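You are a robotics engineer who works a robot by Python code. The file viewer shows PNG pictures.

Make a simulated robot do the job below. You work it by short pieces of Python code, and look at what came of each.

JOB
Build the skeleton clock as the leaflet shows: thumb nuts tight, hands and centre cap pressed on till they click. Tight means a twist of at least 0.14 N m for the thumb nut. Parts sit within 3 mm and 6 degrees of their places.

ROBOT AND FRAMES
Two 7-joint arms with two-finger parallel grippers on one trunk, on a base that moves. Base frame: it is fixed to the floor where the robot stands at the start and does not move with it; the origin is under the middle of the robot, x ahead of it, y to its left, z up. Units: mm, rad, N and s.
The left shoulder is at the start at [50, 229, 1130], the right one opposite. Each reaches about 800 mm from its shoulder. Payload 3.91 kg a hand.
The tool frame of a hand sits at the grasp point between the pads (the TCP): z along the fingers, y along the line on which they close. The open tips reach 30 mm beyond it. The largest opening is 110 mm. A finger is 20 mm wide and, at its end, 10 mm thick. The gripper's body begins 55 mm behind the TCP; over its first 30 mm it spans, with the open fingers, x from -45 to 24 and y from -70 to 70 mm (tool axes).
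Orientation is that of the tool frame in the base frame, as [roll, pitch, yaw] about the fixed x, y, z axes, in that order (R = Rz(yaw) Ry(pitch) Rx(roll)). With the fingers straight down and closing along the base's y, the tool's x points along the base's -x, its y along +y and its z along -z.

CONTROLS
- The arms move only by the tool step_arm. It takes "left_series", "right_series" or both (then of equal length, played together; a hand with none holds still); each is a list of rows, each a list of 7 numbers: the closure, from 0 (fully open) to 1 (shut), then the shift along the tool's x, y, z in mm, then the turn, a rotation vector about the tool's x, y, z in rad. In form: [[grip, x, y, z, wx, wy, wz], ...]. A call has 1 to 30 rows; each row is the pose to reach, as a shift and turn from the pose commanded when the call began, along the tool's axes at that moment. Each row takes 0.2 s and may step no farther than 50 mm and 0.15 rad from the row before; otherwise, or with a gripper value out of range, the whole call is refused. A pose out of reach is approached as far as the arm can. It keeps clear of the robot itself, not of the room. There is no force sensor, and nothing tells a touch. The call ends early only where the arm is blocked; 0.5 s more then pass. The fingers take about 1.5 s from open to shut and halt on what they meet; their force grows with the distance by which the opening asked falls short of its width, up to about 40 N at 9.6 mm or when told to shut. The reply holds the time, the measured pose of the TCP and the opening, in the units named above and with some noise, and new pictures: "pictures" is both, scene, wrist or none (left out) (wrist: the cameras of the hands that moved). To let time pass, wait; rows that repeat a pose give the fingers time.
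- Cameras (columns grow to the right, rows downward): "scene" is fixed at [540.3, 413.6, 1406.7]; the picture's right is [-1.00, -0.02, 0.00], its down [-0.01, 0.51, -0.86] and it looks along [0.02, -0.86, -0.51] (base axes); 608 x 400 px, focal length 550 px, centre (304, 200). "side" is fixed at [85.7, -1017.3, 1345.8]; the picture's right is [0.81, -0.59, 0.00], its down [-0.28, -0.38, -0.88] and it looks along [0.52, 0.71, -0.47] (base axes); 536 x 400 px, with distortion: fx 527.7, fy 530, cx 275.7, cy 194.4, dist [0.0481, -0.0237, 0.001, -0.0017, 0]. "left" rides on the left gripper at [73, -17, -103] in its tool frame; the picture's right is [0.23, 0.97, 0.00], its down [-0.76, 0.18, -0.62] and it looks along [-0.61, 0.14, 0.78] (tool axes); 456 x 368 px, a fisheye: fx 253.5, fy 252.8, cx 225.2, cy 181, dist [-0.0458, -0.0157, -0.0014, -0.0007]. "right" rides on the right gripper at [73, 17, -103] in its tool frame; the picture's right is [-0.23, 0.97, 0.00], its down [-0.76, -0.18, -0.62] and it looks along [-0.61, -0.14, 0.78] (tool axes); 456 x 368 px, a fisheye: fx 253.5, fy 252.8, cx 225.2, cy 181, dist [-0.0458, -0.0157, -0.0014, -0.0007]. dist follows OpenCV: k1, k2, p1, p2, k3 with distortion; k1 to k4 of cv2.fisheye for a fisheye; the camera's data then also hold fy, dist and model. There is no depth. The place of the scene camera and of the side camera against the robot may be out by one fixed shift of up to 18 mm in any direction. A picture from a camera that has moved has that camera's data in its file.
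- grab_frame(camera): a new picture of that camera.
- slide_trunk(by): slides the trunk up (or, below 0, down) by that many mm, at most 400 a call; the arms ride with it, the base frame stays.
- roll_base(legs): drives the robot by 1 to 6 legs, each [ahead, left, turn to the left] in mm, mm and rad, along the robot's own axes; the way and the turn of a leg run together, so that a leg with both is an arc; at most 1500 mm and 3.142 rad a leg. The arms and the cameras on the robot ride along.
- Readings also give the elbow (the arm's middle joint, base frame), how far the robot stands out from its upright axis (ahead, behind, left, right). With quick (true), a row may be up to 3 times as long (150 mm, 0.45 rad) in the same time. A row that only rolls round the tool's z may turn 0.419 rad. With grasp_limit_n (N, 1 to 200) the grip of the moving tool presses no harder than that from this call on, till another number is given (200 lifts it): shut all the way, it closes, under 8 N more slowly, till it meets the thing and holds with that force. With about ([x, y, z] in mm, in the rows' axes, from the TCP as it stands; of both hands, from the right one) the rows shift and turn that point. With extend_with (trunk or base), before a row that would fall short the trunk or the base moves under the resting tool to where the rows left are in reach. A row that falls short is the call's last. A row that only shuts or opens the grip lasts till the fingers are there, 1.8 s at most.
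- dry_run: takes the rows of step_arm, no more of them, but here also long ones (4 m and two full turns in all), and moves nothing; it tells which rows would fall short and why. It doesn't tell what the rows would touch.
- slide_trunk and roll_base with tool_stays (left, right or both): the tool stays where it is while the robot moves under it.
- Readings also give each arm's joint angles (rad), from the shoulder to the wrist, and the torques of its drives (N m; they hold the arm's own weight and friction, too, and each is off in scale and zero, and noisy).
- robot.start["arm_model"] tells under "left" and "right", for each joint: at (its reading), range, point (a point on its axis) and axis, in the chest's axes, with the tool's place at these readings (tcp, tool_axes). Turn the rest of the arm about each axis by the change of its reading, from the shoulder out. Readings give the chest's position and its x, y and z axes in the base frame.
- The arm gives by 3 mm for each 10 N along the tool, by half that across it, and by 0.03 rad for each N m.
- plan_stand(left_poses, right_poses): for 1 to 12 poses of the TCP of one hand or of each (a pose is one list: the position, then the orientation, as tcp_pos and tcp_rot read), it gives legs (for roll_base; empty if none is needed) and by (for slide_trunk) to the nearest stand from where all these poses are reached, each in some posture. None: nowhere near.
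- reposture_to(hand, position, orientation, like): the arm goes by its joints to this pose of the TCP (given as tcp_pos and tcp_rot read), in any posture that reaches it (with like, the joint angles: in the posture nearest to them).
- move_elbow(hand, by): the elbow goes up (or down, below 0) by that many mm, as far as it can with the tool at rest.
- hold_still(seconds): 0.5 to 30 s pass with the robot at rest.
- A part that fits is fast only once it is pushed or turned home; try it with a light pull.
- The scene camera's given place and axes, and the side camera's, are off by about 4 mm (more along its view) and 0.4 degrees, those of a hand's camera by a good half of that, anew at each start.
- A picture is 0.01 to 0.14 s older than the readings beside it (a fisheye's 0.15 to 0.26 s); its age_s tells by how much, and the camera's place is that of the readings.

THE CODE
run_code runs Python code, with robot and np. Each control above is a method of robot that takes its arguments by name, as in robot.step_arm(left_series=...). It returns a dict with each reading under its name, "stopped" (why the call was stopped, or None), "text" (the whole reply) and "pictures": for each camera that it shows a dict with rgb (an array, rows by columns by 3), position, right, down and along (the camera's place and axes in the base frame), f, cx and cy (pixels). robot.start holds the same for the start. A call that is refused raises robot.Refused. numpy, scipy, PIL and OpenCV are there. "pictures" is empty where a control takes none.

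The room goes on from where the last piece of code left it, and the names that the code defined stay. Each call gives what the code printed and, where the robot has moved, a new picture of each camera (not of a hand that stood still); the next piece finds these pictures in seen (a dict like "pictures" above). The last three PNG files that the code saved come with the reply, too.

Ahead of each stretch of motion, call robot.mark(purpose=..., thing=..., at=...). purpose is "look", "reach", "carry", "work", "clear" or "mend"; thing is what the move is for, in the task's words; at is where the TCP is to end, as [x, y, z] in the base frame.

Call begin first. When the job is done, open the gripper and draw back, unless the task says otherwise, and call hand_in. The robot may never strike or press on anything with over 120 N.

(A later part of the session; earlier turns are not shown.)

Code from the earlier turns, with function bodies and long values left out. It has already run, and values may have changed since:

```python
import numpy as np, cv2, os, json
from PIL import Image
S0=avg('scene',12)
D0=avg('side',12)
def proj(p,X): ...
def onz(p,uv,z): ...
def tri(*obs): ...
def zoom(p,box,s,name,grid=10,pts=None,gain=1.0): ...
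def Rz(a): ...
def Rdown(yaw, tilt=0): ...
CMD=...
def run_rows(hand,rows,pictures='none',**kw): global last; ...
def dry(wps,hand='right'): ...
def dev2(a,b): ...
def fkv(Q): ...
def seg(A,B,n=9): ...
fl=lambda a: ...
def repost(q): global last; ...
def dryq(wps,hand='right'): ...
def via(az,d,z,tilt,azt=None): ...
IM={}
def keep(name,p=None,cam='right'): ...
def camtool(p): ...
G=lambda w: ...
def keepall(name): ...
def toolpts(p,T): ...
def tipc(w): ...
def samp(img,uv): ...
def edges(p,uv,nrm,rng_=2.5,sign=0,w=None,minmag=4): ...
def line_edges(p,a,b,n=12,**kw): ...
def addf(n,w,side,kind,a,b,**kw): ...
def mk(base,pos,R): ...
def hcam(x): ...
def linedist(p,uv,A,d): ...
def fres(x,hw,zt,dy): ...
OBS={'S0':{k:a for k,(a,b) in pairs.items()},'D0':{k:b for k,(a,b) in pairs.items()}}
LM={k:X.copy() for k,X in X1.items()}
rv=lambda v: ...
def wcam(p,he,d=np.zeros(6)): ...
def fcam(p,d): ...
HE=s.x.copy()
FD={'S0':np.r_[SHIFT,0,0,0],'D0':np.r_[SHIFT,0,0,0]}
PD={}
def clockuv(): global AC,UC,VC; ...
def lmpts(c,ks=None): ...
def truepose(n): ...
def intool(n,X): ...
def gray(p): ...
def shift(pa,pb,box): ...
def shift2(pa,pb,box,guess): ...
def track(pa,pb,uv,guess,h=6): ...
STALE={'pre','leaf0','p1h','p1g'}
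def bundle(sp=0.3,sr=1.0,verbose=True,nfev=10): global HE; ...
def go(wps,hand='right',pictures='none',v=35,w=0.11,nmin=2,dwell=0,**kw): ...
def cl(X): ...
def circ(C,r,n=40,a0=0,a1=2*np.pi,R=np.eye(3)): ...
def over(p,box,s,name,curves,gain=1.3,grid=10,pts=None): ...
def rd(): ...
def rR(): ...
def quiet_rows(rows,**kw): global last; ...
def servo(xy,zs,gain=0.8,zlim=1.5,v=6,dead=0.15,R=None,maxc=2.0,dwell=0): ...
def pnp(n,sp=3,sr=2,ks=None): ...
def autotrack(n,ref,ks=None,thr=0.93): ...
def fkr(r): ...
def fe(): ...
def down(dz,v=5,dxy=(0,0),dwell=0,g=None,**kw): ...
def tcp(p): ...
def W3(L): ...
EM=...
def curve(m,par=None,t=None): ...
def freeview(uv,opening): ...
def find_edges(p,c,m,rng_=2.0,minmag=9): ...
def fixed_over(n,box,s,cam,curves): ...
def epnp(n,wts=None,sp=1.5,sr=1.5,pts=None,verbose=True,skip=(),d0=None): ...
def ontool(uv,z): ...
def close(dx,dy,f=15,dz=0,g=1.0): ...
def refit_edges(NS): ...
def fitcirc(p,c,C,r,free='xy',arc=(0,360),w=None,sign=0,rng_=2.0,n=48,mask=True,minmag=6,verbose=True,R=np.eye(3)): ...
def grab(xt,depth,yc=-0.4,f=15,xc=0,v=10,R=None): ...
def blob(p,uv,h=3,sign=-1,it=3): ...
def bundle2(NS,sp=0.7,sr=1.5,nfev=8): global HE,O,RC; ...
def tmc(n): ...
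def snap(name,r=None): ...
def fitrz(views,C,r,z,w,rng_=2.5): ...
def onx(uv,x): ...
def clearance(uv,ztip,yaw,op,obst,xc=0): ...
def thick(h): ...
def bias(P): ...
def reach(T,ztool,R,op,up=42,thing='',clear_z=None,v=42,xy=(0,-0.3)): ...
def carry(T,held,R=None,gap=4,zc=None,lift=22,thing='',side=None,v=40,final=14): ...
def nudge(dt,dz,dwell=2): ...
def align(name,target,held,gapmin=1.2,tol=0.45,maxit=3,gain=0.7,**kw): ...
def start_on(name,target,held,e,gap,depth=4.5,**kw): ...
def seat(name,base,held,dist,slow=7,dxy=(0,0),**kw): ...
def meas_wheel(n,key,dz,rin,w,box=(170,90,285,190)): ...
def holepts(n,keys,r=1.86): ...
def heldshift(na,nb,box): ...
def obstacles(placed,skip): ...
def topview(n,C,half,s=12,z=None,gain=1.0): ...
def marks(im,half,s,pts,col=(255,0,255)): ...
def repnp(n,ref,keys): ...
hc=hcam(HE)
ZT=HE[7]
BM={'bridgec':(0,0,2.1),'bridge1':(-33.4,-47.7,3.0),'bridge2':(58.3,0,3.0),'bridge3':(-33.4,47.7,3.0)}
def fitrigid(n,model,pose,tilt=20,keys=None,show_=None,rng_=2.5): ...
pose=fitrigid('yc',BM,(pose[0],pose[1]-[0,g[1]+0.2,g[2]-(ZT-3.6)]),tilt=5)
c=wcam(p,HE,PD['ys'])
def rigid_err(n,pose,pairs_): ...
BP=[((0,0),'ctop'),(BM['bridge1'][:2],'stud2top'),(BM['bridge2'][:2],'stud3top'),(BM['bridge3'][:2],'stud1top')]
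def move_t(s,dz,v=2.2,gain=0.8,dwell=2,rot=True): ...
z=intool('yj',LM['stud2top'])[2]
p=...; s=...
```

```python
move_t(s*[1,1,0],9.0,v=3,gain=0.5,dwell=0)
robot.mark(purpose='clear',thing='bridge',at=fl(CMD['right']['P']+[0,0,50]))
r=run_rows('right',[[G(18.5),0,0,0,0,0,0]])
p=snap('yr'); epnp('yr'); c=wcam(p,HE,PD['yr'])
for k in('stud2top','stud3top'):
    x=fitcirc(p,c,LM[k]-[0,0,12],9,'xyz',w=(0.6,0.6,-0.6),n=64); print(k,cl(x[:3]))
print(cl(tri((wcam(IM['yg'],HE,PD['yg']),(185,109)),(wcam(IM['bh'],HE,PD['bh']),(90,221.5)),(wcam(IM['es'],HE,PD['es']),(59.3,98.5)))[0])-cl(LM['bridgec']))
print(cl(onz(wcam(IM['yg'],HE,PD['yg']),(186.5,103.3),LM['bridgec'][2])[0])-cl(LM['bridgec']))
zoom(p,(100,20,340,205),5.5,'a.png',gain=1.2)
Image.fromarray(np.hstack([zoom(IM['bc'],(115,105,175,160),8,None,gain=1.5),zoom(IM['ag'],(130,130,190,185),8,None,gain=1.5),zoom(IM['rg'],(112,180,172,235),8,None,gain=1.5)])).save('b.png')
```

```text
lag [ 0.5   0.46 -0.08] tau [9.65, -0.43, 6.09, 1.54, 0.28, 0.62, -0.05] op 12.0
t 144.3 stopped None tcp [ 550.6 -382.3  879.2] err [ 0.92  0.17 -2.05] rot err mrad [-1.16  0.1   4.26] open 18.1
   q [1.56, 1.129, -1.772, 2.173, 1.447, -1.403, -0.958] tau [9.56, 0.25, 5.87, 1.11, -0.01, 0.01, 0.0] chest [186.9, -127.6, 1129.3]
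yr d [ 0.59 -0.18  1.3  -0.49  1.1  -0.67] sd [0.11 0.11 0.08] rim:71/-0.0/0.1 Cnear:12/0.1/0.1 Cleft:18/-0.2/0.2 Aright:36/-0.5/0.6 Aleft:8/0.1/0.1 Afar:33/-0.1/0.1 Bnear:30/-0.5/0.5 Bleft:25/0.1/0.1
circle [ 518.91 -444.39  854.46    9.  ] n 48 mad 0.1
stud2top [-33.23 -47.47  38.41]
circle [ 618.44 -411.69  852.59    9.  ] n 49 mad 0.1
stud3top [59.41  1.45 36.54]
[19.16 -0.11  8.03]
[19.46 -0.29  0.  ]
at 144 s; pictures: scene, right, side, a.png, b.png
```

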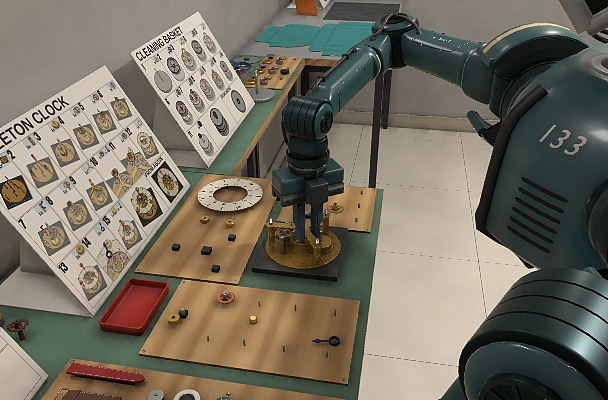

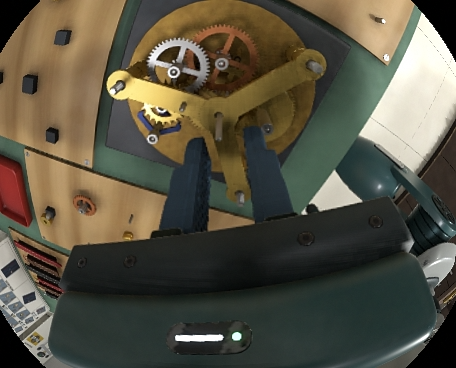

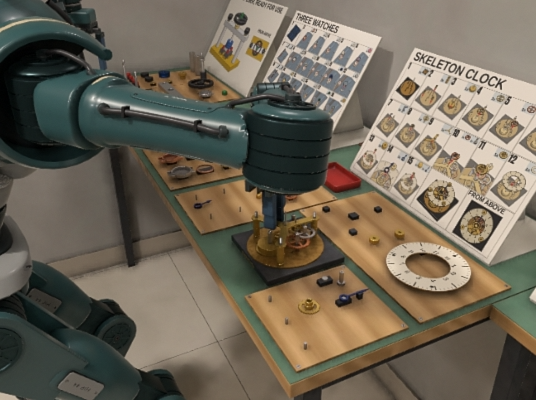

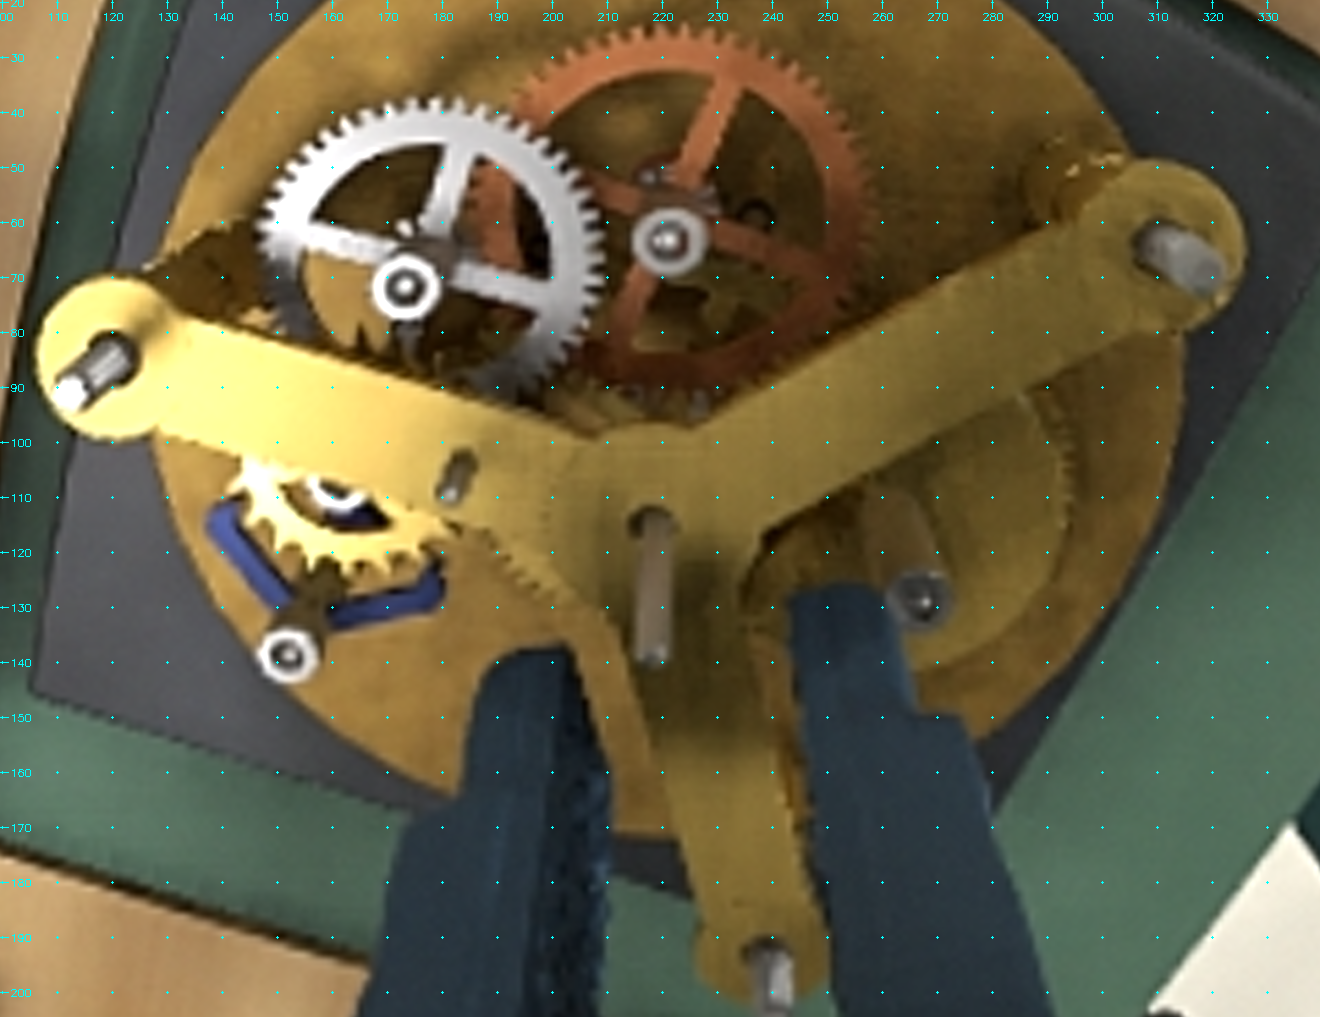

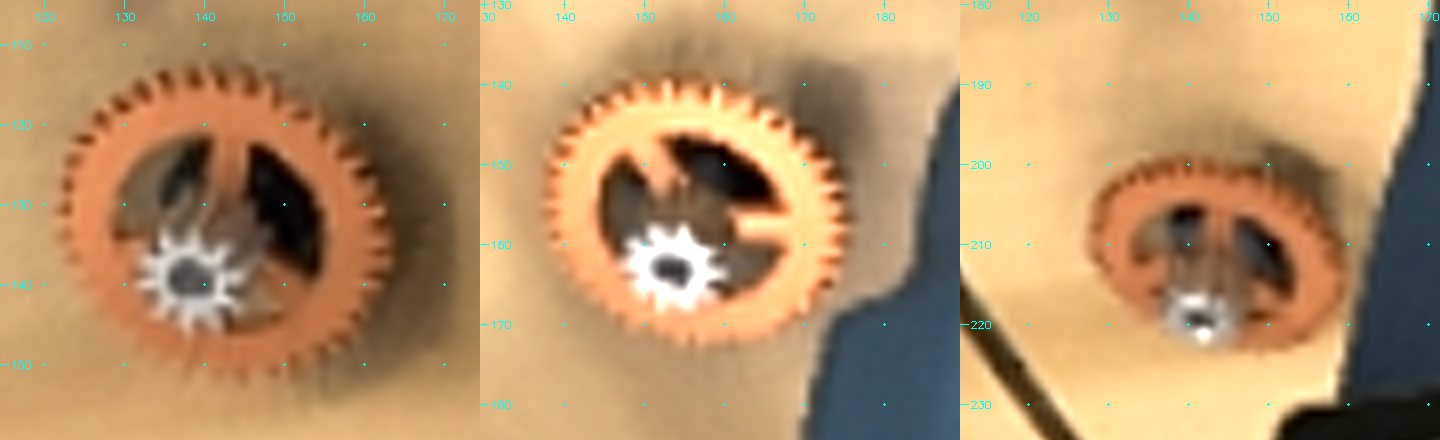

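```python
import inspect
s=robot.grab_frame(camera='scene')['pictures']['scene']; d=robot.grab_frame(camera='side')['pictures']['side']
zoom(s,(150,100,480,330),3,'a.png',grid=20); zoom(d,(150,100,450,330),3,'b.png',grid=20)
zoom(IM['yr'],(0,0,456,368),2.4,'c.png',grid=20)
```

```text
at 144 s; pictures: a.png, b.png, c.png
```

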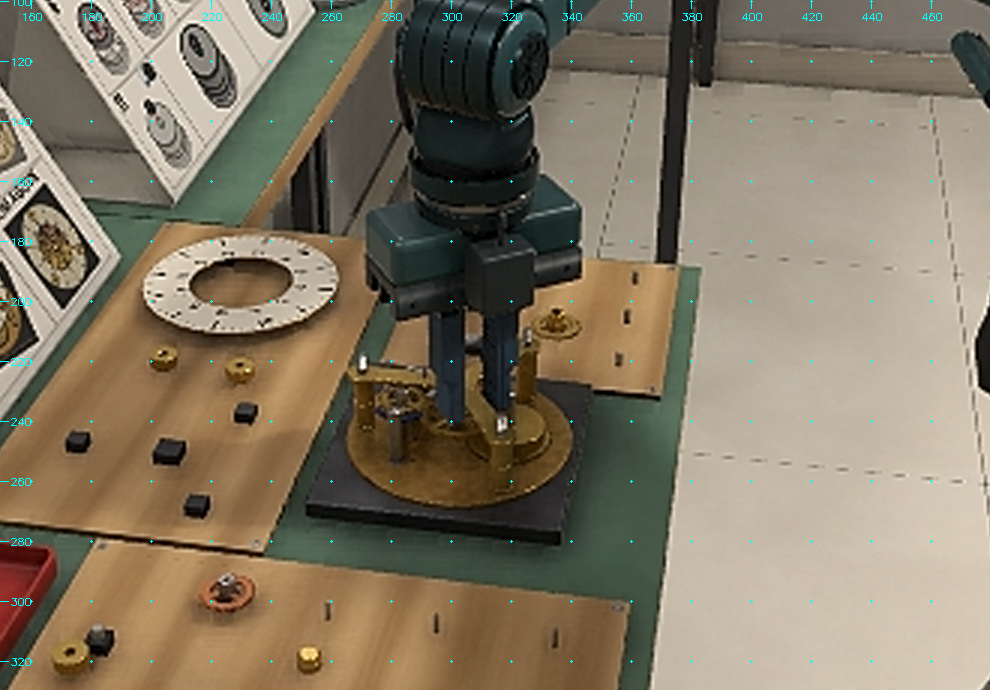

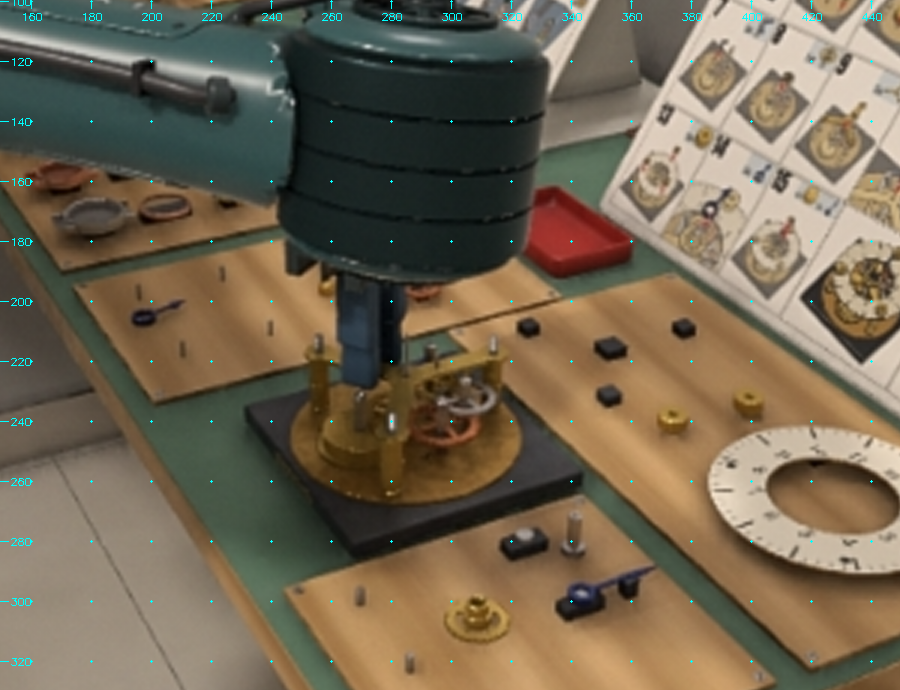

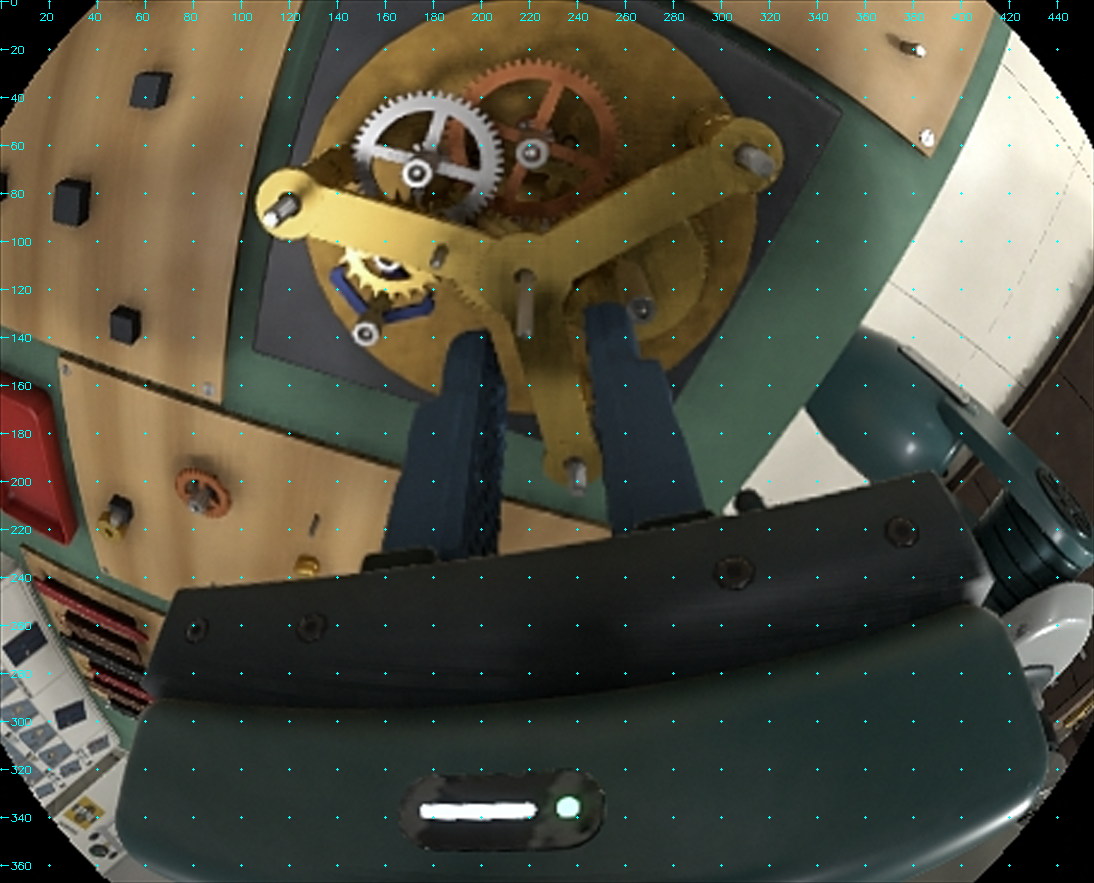

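```python
zoom(IM['leaf0'],(0,0,456,368),2.4,'a.png',grid=20); zoom(IM['leaf1'],(0,0,456,368),2.4,'b.png',grid=20)
zoom(d,(340,60,536,260),5,'c.png',grid=20)
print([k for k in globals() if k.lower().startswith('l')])
```

```text
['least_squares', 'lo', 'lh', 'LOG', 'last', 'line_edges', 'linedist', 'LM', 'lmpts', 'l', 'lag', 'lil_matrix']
at 144 s; pictures: a.png, b.png, c.png
```

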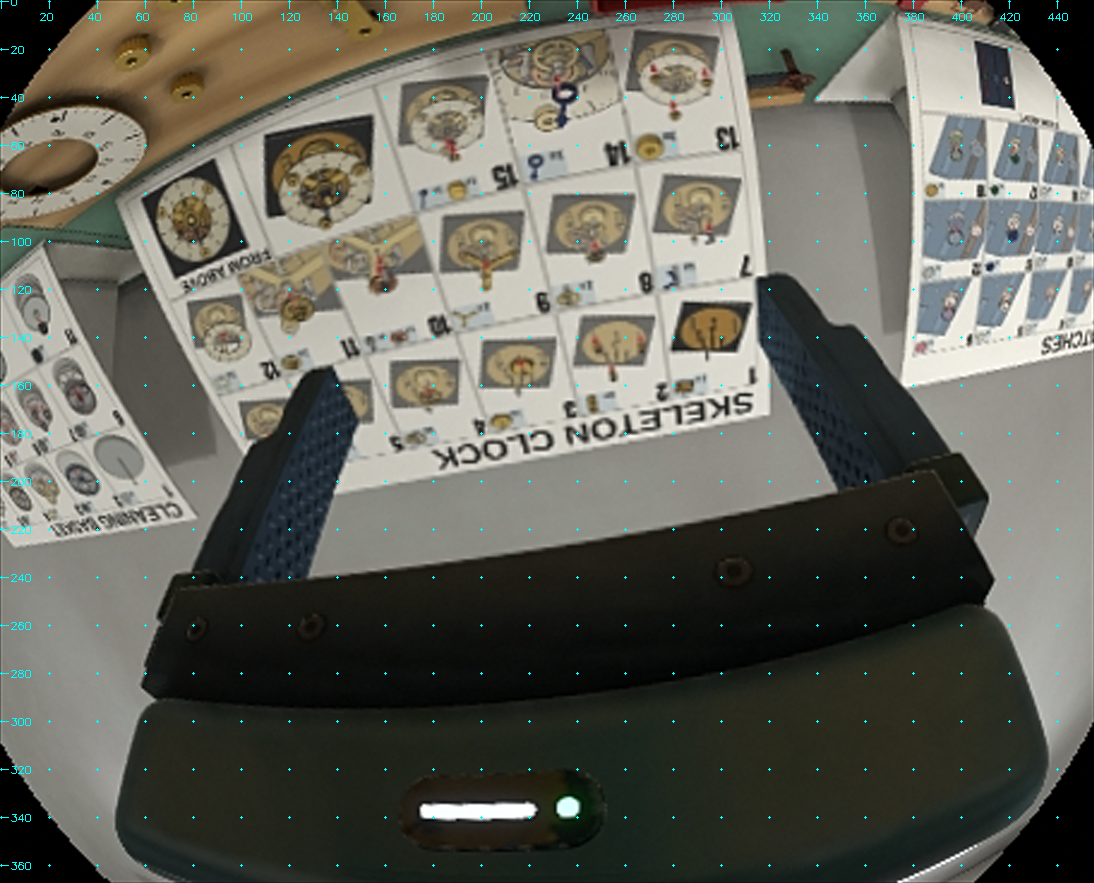

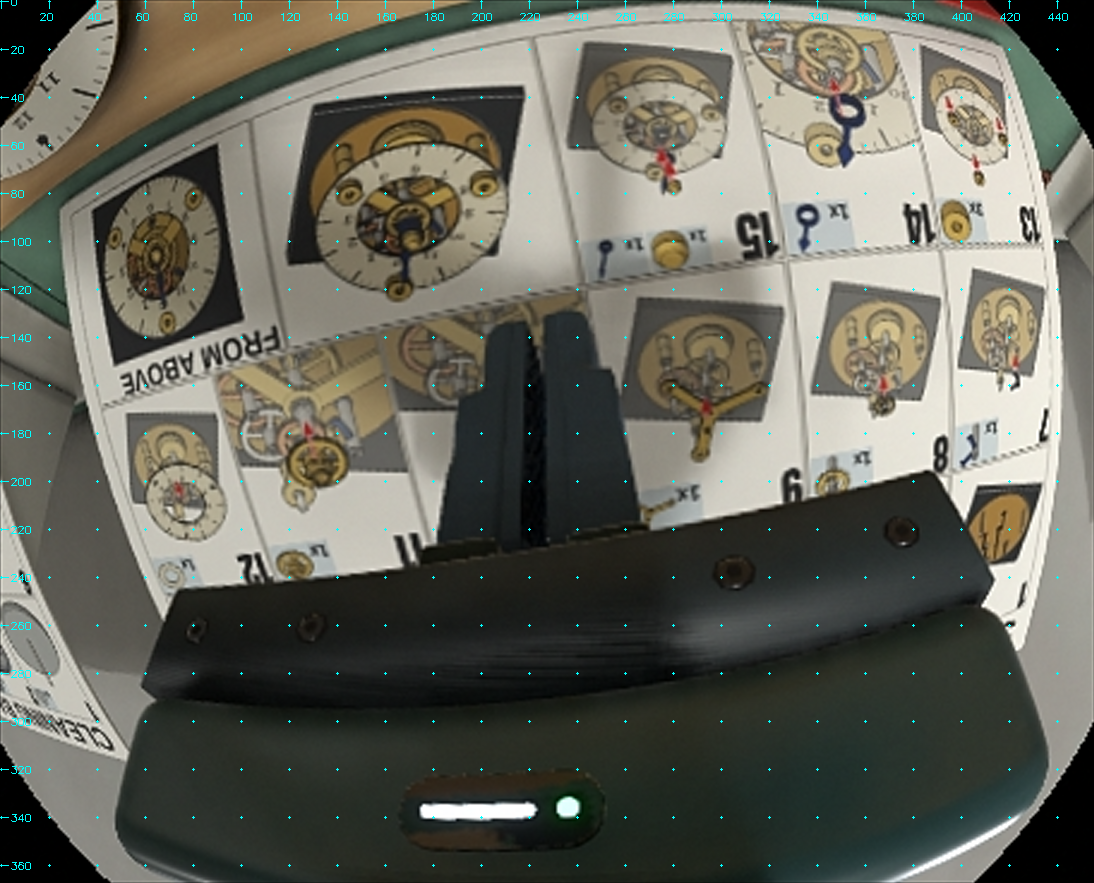

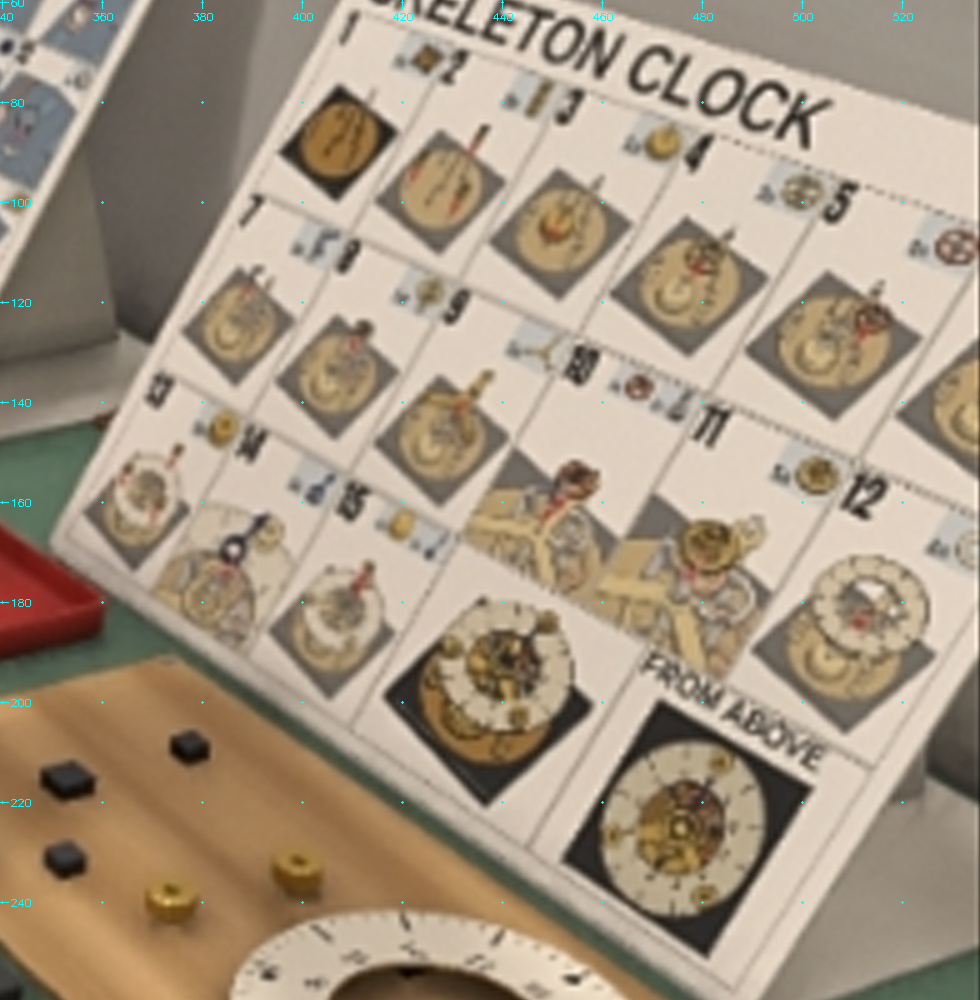

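```python
def views(X,top=8,names=None):
    o=[]
    for n in names or PD:
        if n not in IM or 'reading' not in IM[n]: continue
        c=wcam(IM[n],HE,PD[n]); uv=proj(c,X)
        if freeview(uv,IM[n]['reading']['right_opening'])[0]:
            v=np.array(X)-c['position']; o.append((round(float(np.linalg.norm(v))),n,uv[0].round(0).tolist(),round(float(np.degrees(np.arcsin(-v[2]/np.linalg.norm(v))))),round(float(np.degrees(np.arctan2(v[1],v[0])-AC))),n in STALE))
    return sorted(o)[:top]
def sheet(X,ns,half=20,s=8,name='a.png',cols=3,curves=None,gain=1.2):
    ims=[]
    for n in ns:
        c=wcam(IM[n],HE,PD[n]); u,v=proj(c,X)[0].round().astype(int)
        im=over(IM[n],(u-half,v-half,u+half,v+half),s,None,[proj(c,q) for q in (curves or [])],gain=gain); cv2.putText(im,n,(5,im.shape[0]-8),0,0.6,(255,255,255),2); ims.append(im)
    while len(ims)%cols: ims.append(ims[0]*0)
    Image.fromarray(np.vstack([np.hstack(ims[i:i+cols]) for i in range(0,len(ims),cols)])).save(name)
for k in ['cannon','hourwheel','minhand','redsmall','hourhand','cap','nut1','nut2','nut3']:
    print(k); [print('   ',v) for v in views(LM[k],7)]
```

```text
cannon
    (167, 'wd', [93.0, 34.0], 61, -44, True)
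    (167, 'wr', [91.0, 34.0], 61, -44, False)
    (195, 'wi', [111.0, 30.0], 65, -44, True)
    (198, 'ws_1', [113.0, 30.0], 66, -43, False)
    (200, 'ws_0', [116.0, 29.0], 67, -44, False)
    (202, 'ws', [117.0, 29.0], 67, -44, False)
    (210, 'rr', [114.0, 193.0], 43, -48, False)
hourwheel
    (194, 'p3g', [335.0, 177.0], 46, 24, False)
    (211, 'rd', [57.0, 119.0], 47, -78, True)
    (211, 'rr', [57.0, 119.0], 47, -78, False)
    (224, 'p1u', [106.0, 141.0], 52, -59, False)
    (229, 'gr', [43.0, 140.0], 42, -77, False)
    (231, 'gd', [43.0, 138.0], 42, -77, True)
    (234, 'ri', [73.0, 104.0], 52, -78, True)
minhand
    (236, 'rd', [72.0, 173.0], 41, -63, True)
    (236, 'rr', [72.0, 173.0], 41, -63, False)
    (255, 'p1u', [116.0, 187.0], 44, -48, False)
    (256, 'gr', [60.0, 187.0], 37, -64, False)
    (256, 'ri', [84.0, 154.0], 46, -63, True)
    (257, 'gd', [59.0, 185.0], 37, -64, True)
    (264, 'rs', [89.0, 149.0], 48, -63, False)
redsmall
    (163, 'bc', [139.0, 140.0], 56, -49, False)
    (181, 'ac', [155.0, 165.0], 52, 41, False)
    (184, 'ag', [154.0, 163.0], 52, 40, False)
    (195, 'bh', [152.0, 121.0], 61, -49, False)
    (216, 'rc', [141.0, 221.0], 39, -38, False)
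    (217, 'rg', [142.0, 220.0], 40, -38, False)
    (269, 'gd', [403.0, 192.0], 34, 40, True)
hourhand
    (156, 'gc', [293.0, 17.0], 75, 79, False)
    (158, 'gg', [290.0, 19.0], 76, 78, False)
    (190, 'ec', [329.0, 122.0], 56, 156, False)
    (192, 'eg', [328.0, 120.0], 57, 156, False)
    (196, 'wc', [284.0, 170.0], 52, 67, False)
    (218, 'leaf0', [245.0, 120.0], 55, 125, True)
    (226, 'ac', [391.0, 138.0], 44, 127, False)
cap
    (149, 'bc', [169.0, 38.0], 77, -81, False)
    (158, 'ec', [161.0, 37.0], 76, 36, False)
    (161, 'eg', [161.0, 37.0], 76, 37, False)
    (178, 'rc', [157.0, 151.0], 55, -40, False)
    (180, 'rg', [158.0, 151.0], 56, -40, False)
    (184, 'bh', [178.0, 38.0], 79, -76, False)
    (200, 'gc', [288.0, 192.0], 47, 9, False)
nut1
    (189, 'ed', [86.0, 11.0], 60, 7, True)
    (189, 'er', [86.0, 10.0], 60, 7, False)
    (215, 'au', [50.0, 80.0], 49, -3, False)
    (215, 'ei', [103.0, 9.0], 64, 7, True)
    (217, 'at', [49.0, 90.0], 49, -3, True)
    (223, 'es', [107.0, 8.0], 65, 7, False)
    (224, 'ad', [50.0, 105.0], 47, -4, True)
nut2
    (243, 'ei', [57.0, 5.0], 53, 3, True)
    (250, 'es', [62.0, 4.0], 54, 3, False)
    (253, 'au', [16.0, 101.0], 40, -3, False)
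    (256, 'at', [16.0, 113.0], 40, -4, True)
    (263, 'ad', [21.0, 129.0], 38, -4, True)
    (263, 'ar', [19.0, 130.0], 38, -4, False)
    (279, 'wd', [80.0, 214.0], 35, 3, True)
nut3
    (217, 'ec', [20.0, 55.0], 44, 17, False)
    (219, 'eg', [22.0, 56.0], 44, 17, False)
    (249, 'ac', [137.0, 230.0], 37, 42, False)
    (251, 'ag', [136.0, 227.0], 38, 42, False)
    (338, 'p2s', [415.0, 156.0], 37, 49, False)
    (348, 'gd', [422.0, 216.0], 27, 41, True)
    (349, 'gr', [422.0, 216.0], 26, 41, False)
at 144 s; pictures: none, as the robot has not moved
```

```python
sheet(LM['cannon']-[0,0,12],['wr','ws','rr','p1u','gr','rs'],half=24,s=7,name='a.png')
sheet(LM['hourwheel']-[0,0,6],['p3g','rr','p1u','gr','p2g','rs'],half=28,s=6,name='b.png')
sheet(LM['minhand']+UC*12-[0,0,3],['rr','p1u','gr','rs','p3g','p2g'],half=34,s=5,name='c.png')
```

```text
at 144 s; pictures: a.png, b.png, c.png
```

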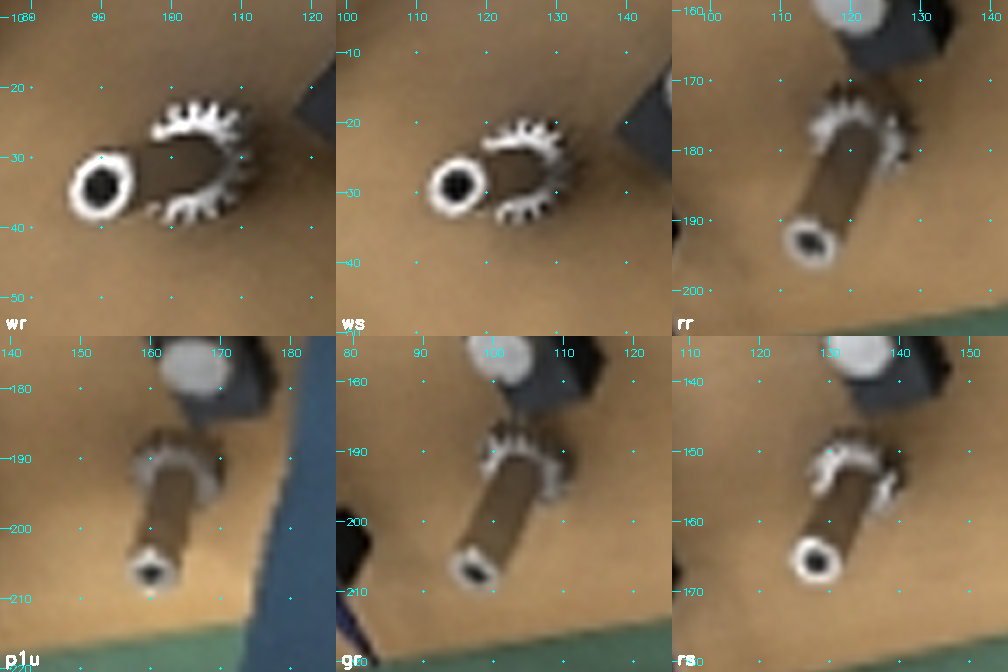

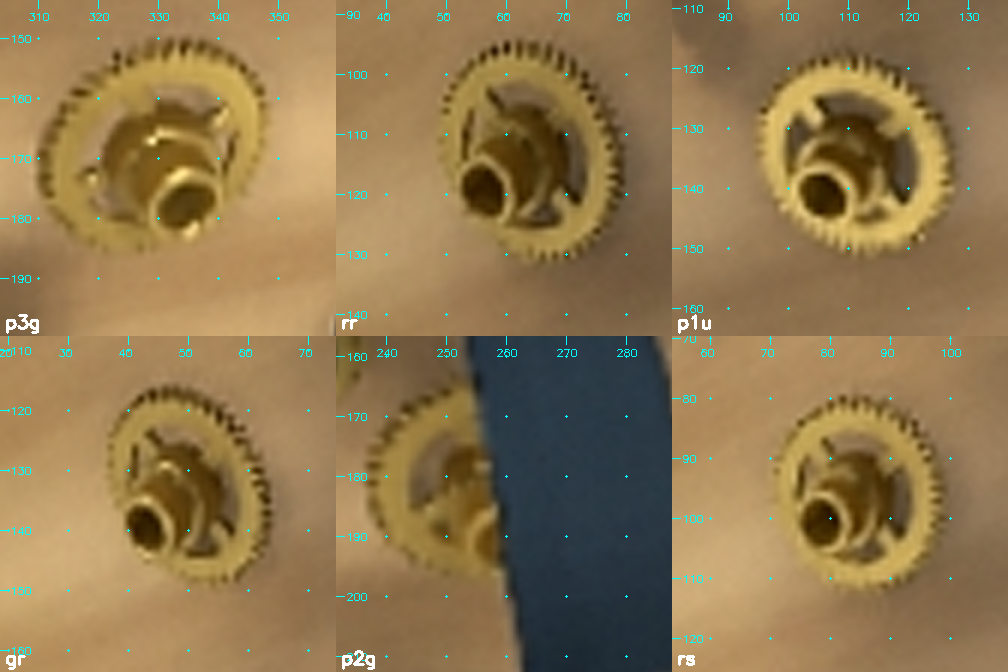

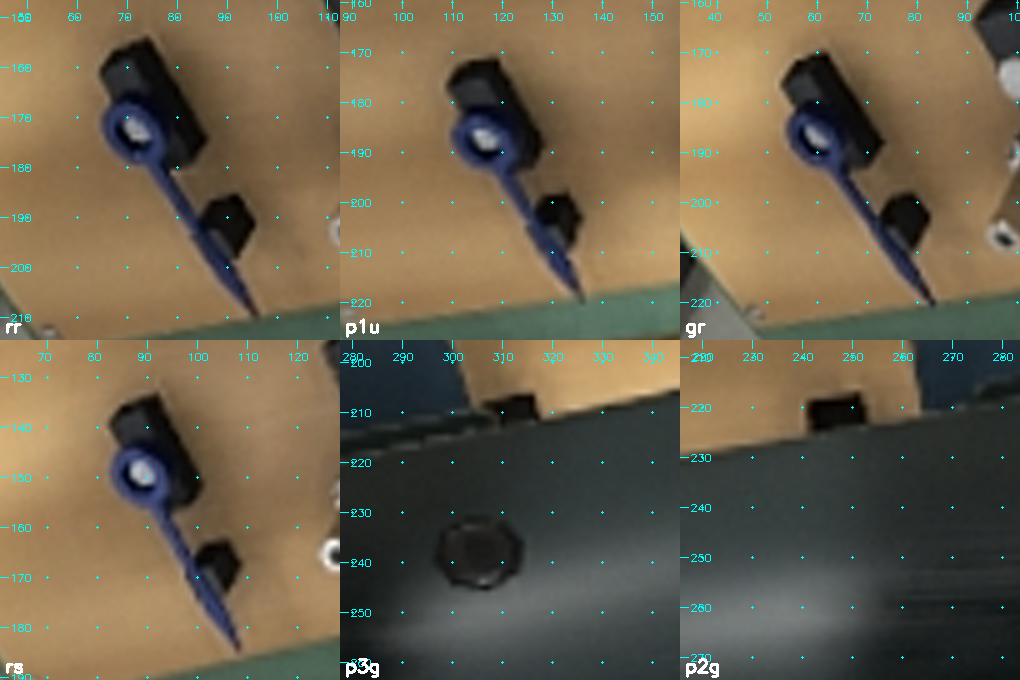

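```python
def wc(n): return wcam(IM[n],HE,PD[n])
for n in ['wr','ws','rs']:
    c=wc(n); print(n, proj(c,LM['cannon']))
    a=fitcirc(IM[n],c,LM['cannon'],1.9,'xyr',sign=-1,rng_=1.5)
    b=fitcirc(IM[n],c,LM['cannon'],3.4,'xyr',sign=1,rng_=1.5)
C=LM['cannon'].copy()
sheet(C-[0,0,12],['wr','ws','rr','p1u','gr','rs'],half=24,s=7,name='a.png',curves=[circ(C,3.4),circ(np.r_[C[:2],804.1+3],6.3),circ(np.r_[C[:2],804.1],6.3)])
def CW(u,v,z): return LM['cbot']+u*UC+v*VC+[0,0,z]
LM['mpin']=CW(19.3,-0.1,46.5)
print(views(LM['mpin'],12,names=['yr','yk','yj','yi','ys']))
c=wc('yr'); over(IM['yr'],(165,85,235,150),14,'b.png',[proj(c,circ(CW(19.3,-0.1,46.5),1.3)),proj(c,circ(CW(19.3,-0.1,38.5),1.3)),proj(c,circ(CW(0,0,38.5),1.9)),proj(c,circ(CW(0,0,66.6),1.5))]);
```

```text
wr [[91.24 33.86]]
circle [ 574.07 -534.2   828.01    1.97] n 48 mad 0.02
circle [ 573.98 -534.21  828.01    3.35] n 48 mad 0.11
ws [[116.87  28.71]]
circle [ 574.04 -534.11  828.01    1.9 ] n 48 mad 0.09
circle [ 574.11 -534.11  828.01    3.41] n 48 mad 0.09
rs [[128.03 165.12]]
circle [ 574.11 -533.87  828.01    1.64] n 48 mad 0.08
circle [ 574.04 -533.74  828.01    3.64] n 48 mad 0.12
[(132, 'yr', [184.0, 109.0], 67, 89, False), (141, 'yk', [184.0, 104.0], 67, 88, True), (148, 'yj', [188.0, 100.0], 69, 89, True), (157, 'yi', [189.0, 96.0], 70, 89, True), (165, 'ys', [189.0, 90.0], 71, 88, False)]
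at 144 s; pictures: a.png, b.png
```

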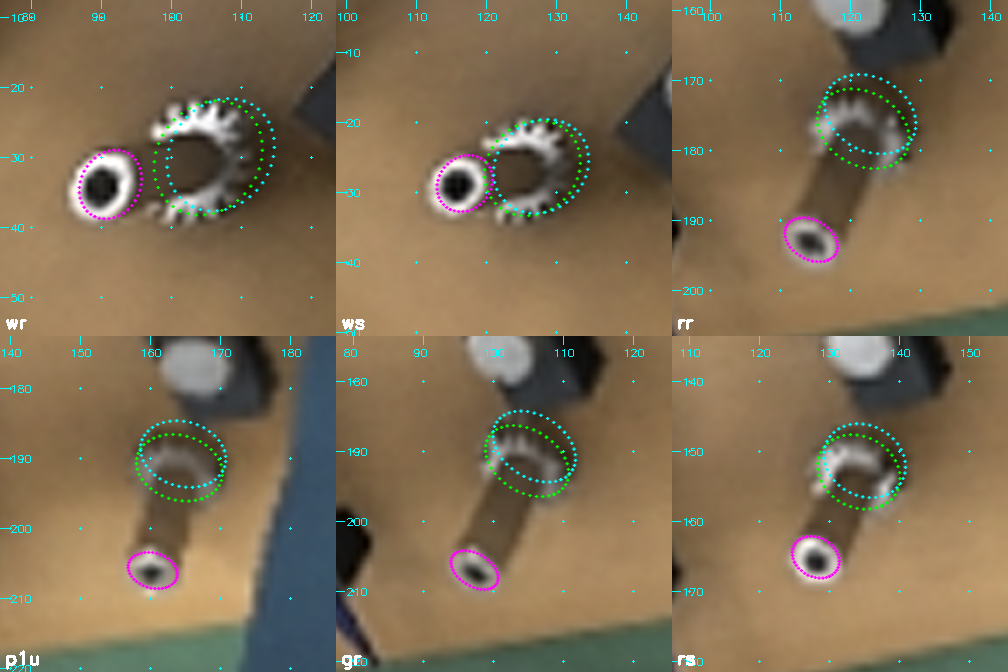

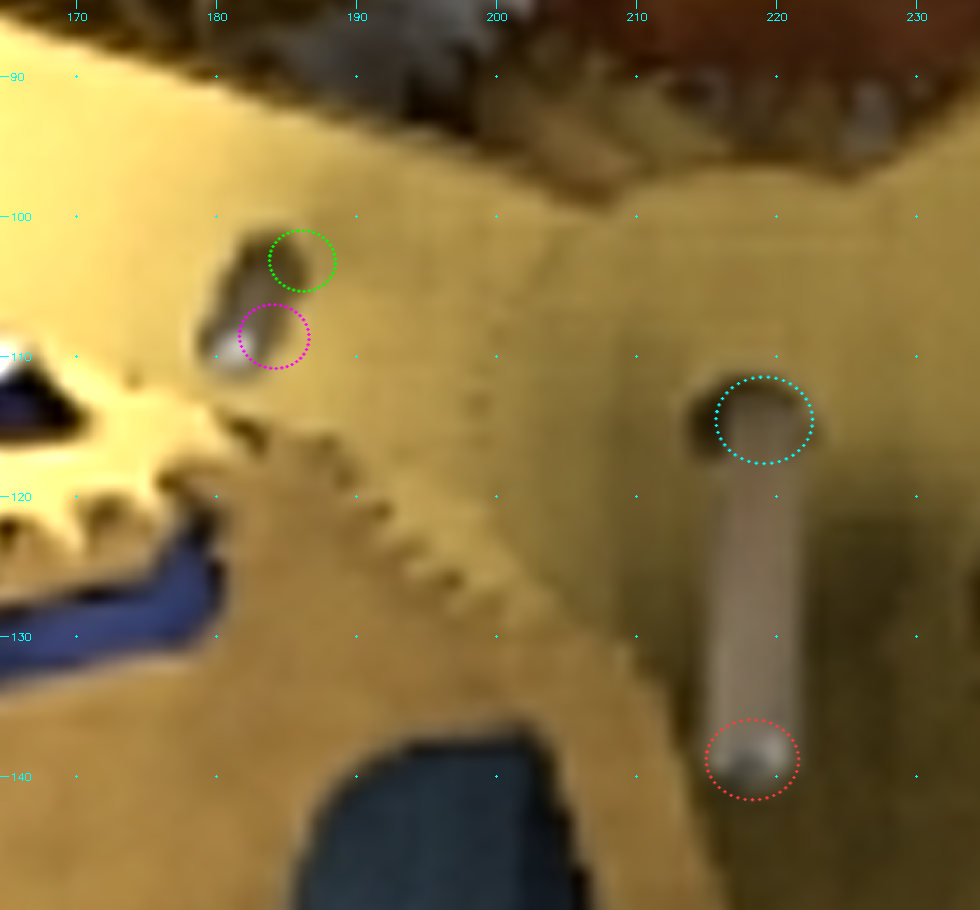

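```python
c=wc('yr')
b=onz(c,(183.4,103.6),LM['cbot'][2]+38.5)[0]; t=onz(c,(181.1,108.9),LM['cbot'][2]+46.5)[0]; print(cl(b),cl(t))
print({n:OBS[n]['cannon'] for n in OBS if 'cannon' in OBS[n]})
ob=[(wc('wr'),(89.9,34.3)),(wc('ws'),(115.8,29.1)),(wc('rr'),(114.3,193.1)),(wc('p1u'),(160.2,206.2)),(wc('gr'),(97.3,206.1)),(wc('rs'),(128.0,165.7))]
X,e=tri(*ob); print(X,e,cl(X))
ob+= [(fcam(S0,FD['S0']),OBS['S0']['cannon'])] if 'cannon' in OBS['S0'] else []
ob+= [(fcam(D0,FD['D0']),OBS['D0']['cannon'])] if 'cannon' in OBS['D0'] else []
print(tri(*ob))
print([ (k,EM[k]['z']) for k in EM])
```

```text
[20.62  0.66 38.5 ] [20.72  0.62 46.5 ]
{'S0': (297, 201.5), 'D0': (341, 271), 'p1h': (239, 220), 'p1s': (164, 186), 'p2s': (86.6, 121.7), 'p3s': (96.5, 201.5)}
[ 574.43 -534.77  826.5 ] [array([ 0.25, -0.13]), array([-0.13, -0.12]), array([ 0.17, -0.22]), array([-0.23, -0.21]), array([0.24, 0.82]), array([-0.02, -0.23])] [  36.66 -127.27   10.45]
(array([ 573.45, -533.42,  828.51]), [array([ 0.94, -0.32]), array([ 0.8 , -0.32]), array([-0.11,  0.1 ]), array([0.02, 0.22]), array([-0.2 ,  1.28]), array([-0.12, -0.24]), array([-0.08,  0.06]), array([0.18, 0.2 ])])
[('rim', np.float64(-0.11304289964038444)), ('plinthFar', np.float64(-3.0)), ('plinthL', np.float64(-3.007089279900132)), ('Cnear', np.float64(-12.918317803828222)), ('Cfar', np.float64(-11.882931717426017)), ('Cleft', np.float64(-12.27338005899944)), ('Cright', np.float64(-12.041367116539552)), ('Aright', np.float64(-12.775381592114696)), ('Aleft', np.float64(-11.977589137189375)), ('Anear', np.float64(-12.023529688676208)), ('Afar', np.float64(-12.199414894825015)), ('Bnear', np.float64(-13.95269391122445)), ('Bleft', np.float64(-12.51321983056101))]
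at 144 s; pictures: none, as the robot has not moved
```

```python
LM['mpin']=CW(20.6,0.6,46.5); T=np.array([573.9,-533.9,827.6])
Rg=Rdown(AC+np.radians(150))
print(dryq([(CMD['right']['P']+[0,0,50],CMD['right']['R'],0.8),(T+[0,0,19],Rg,0.8),(LM['ctop']+[0,0,50],Rg,0.8),(LM['redsmall']+[0,0,24],Rdown(AC+np.radians(168)),0.8)]))
r=reach(T,ZT-10,Rg,18.5,up=42,thing='cannon pinion')
```

```text
every row is in reach
t 147.0 stopped None tcp [ 577.3 -534.   847.4] err [ 4.9  -0.84  0.75] rot err mrad [0.05 2.56 0.06] open 18.1
   q [1.497, 1.382, -1.784, 1.878, 1.47, -1.307, -1.939] tau [7.77, 1.37, 6.08, 0.9, -0.09, 0.09, -0.01] chest [187.3, -128.9, 1127.7]
at 147 s; pictures: scene, right, side
```

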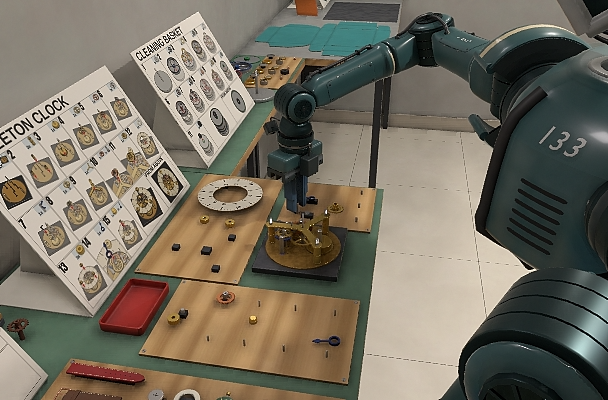

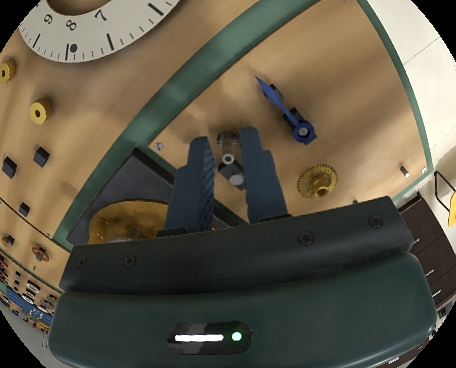

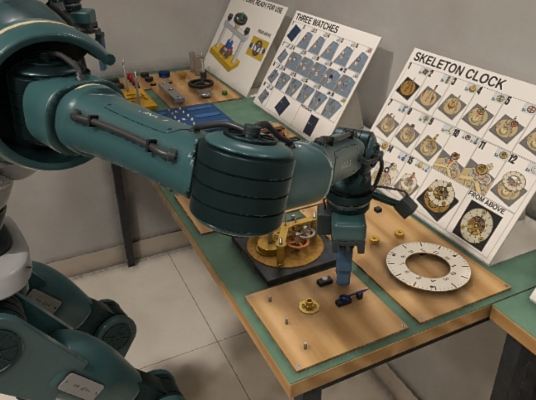

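```python
keepall('cg'); print(fe()); epnp('cg',sp=3); print('tmc',tmc('cg')); c=wc('cg')
hc=hcam(HE)
over(IM['cg'],(0,0,456,260),2.6,'a.png',[lmpts(c)]+[proj(c,curve(m,None,None)[1]) if 0 else np.zeros((0,2)) for m in EM.values()],grid=20)
xt=intool('cg',T); print(xt)
over(IM['cg'],(195,115,270,200),11,'b.png',[proj(hc,circ(xt,3.4)),proj(hc,circ(xt+[0,0,20],6.3))]);
```

```text
[ 3.15 -1.19 -0.13]
cg d [-1.6  -0.8  -1.06  0.08 -1.06  0.64] sd [0.11 0.19 0.17] rim:30/0.0/0.2 Cnear:8/0.5/0.5 Cfar:28/0.1/0.1 Cleft:9/0.2/0.2 Cright:34/0.0/0.1 Aright:5/0.9/0.9 Aleft:26/0.2/0.2 Bnear:61/0.3/0.3
tmc [ 3.3  -1.65 -0.31]
[-1.94  0.44 18.74]
at 147 s; pictures: a.png, b.png
```

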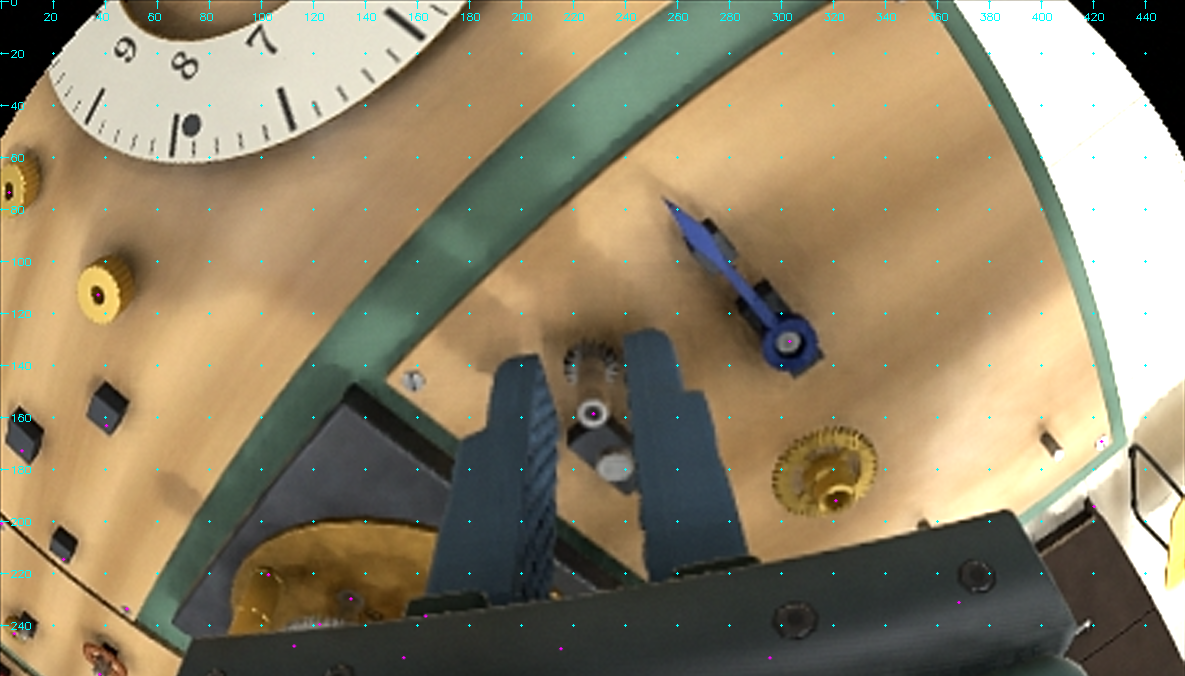

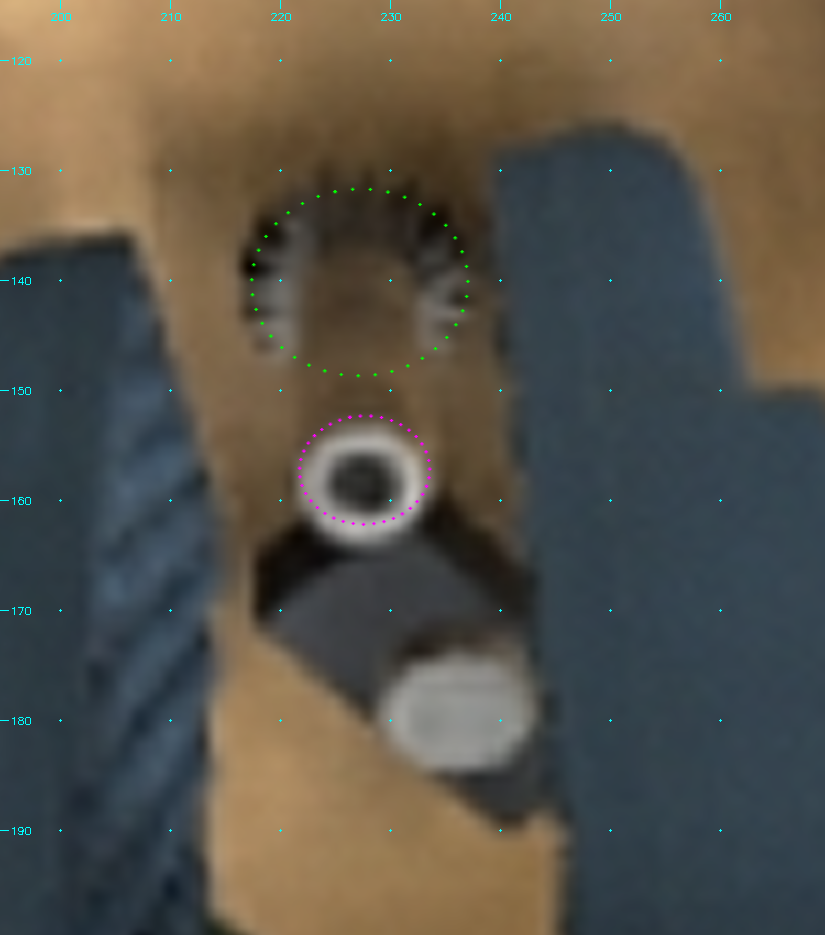

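```python
t1=fitcirc(IM['cg'],hc,ontool((227.6,158.4),xt[2]),1.9,'xyr',sign=-1,mask=False,rng_=1.5); uv=proj(hc,t1[:3])[0]
X,e=tri((wc('cg'),uv),*ob[:2],ob[5]); print(X,e); LM['cannon']=X; xt=intool('cg',X); xt=ontool(uv,xt[2]); print('tube top in tool',xt)
robot.mark(purpose='reach',thing='cannon pinion',at=fl(CMD['right']['P']+CMD['right']['R']@np.r_[xt[0],xt[1]+0.2,0]))
r=close(float(xt[0]*0.9),float((xt[1]+0.2)*0.8),f=15)
```

```text
circle [-2.8   0.28 18.74  1.94] n 48 mad 0.09
[ 573.83 -533.78  828.56] [array([-0.08, -0.14]), array([0.25, 0.02]), array([ 0.18, -0.06]), array([-0.21,  0.23])]
tube top in tool [-2.17  0.41 17.78]
t 148.3 stopped None tcp [ 572.7 -533.7  845.9] err [ 2.11 -1.41 -0.75] rot err mrad [0.05 2.56 2.06] open 6.0
   q [1.496, 1.389, -1.784, 1.89, 1.466, -1.306, -1.934] tau [7.88, 1.57, 6.3, 0.32, 0.0, 0.05, -0.03] chest [187.3, -128.9, 1127.7]
at 148 s; pictures: scene, right, side
```

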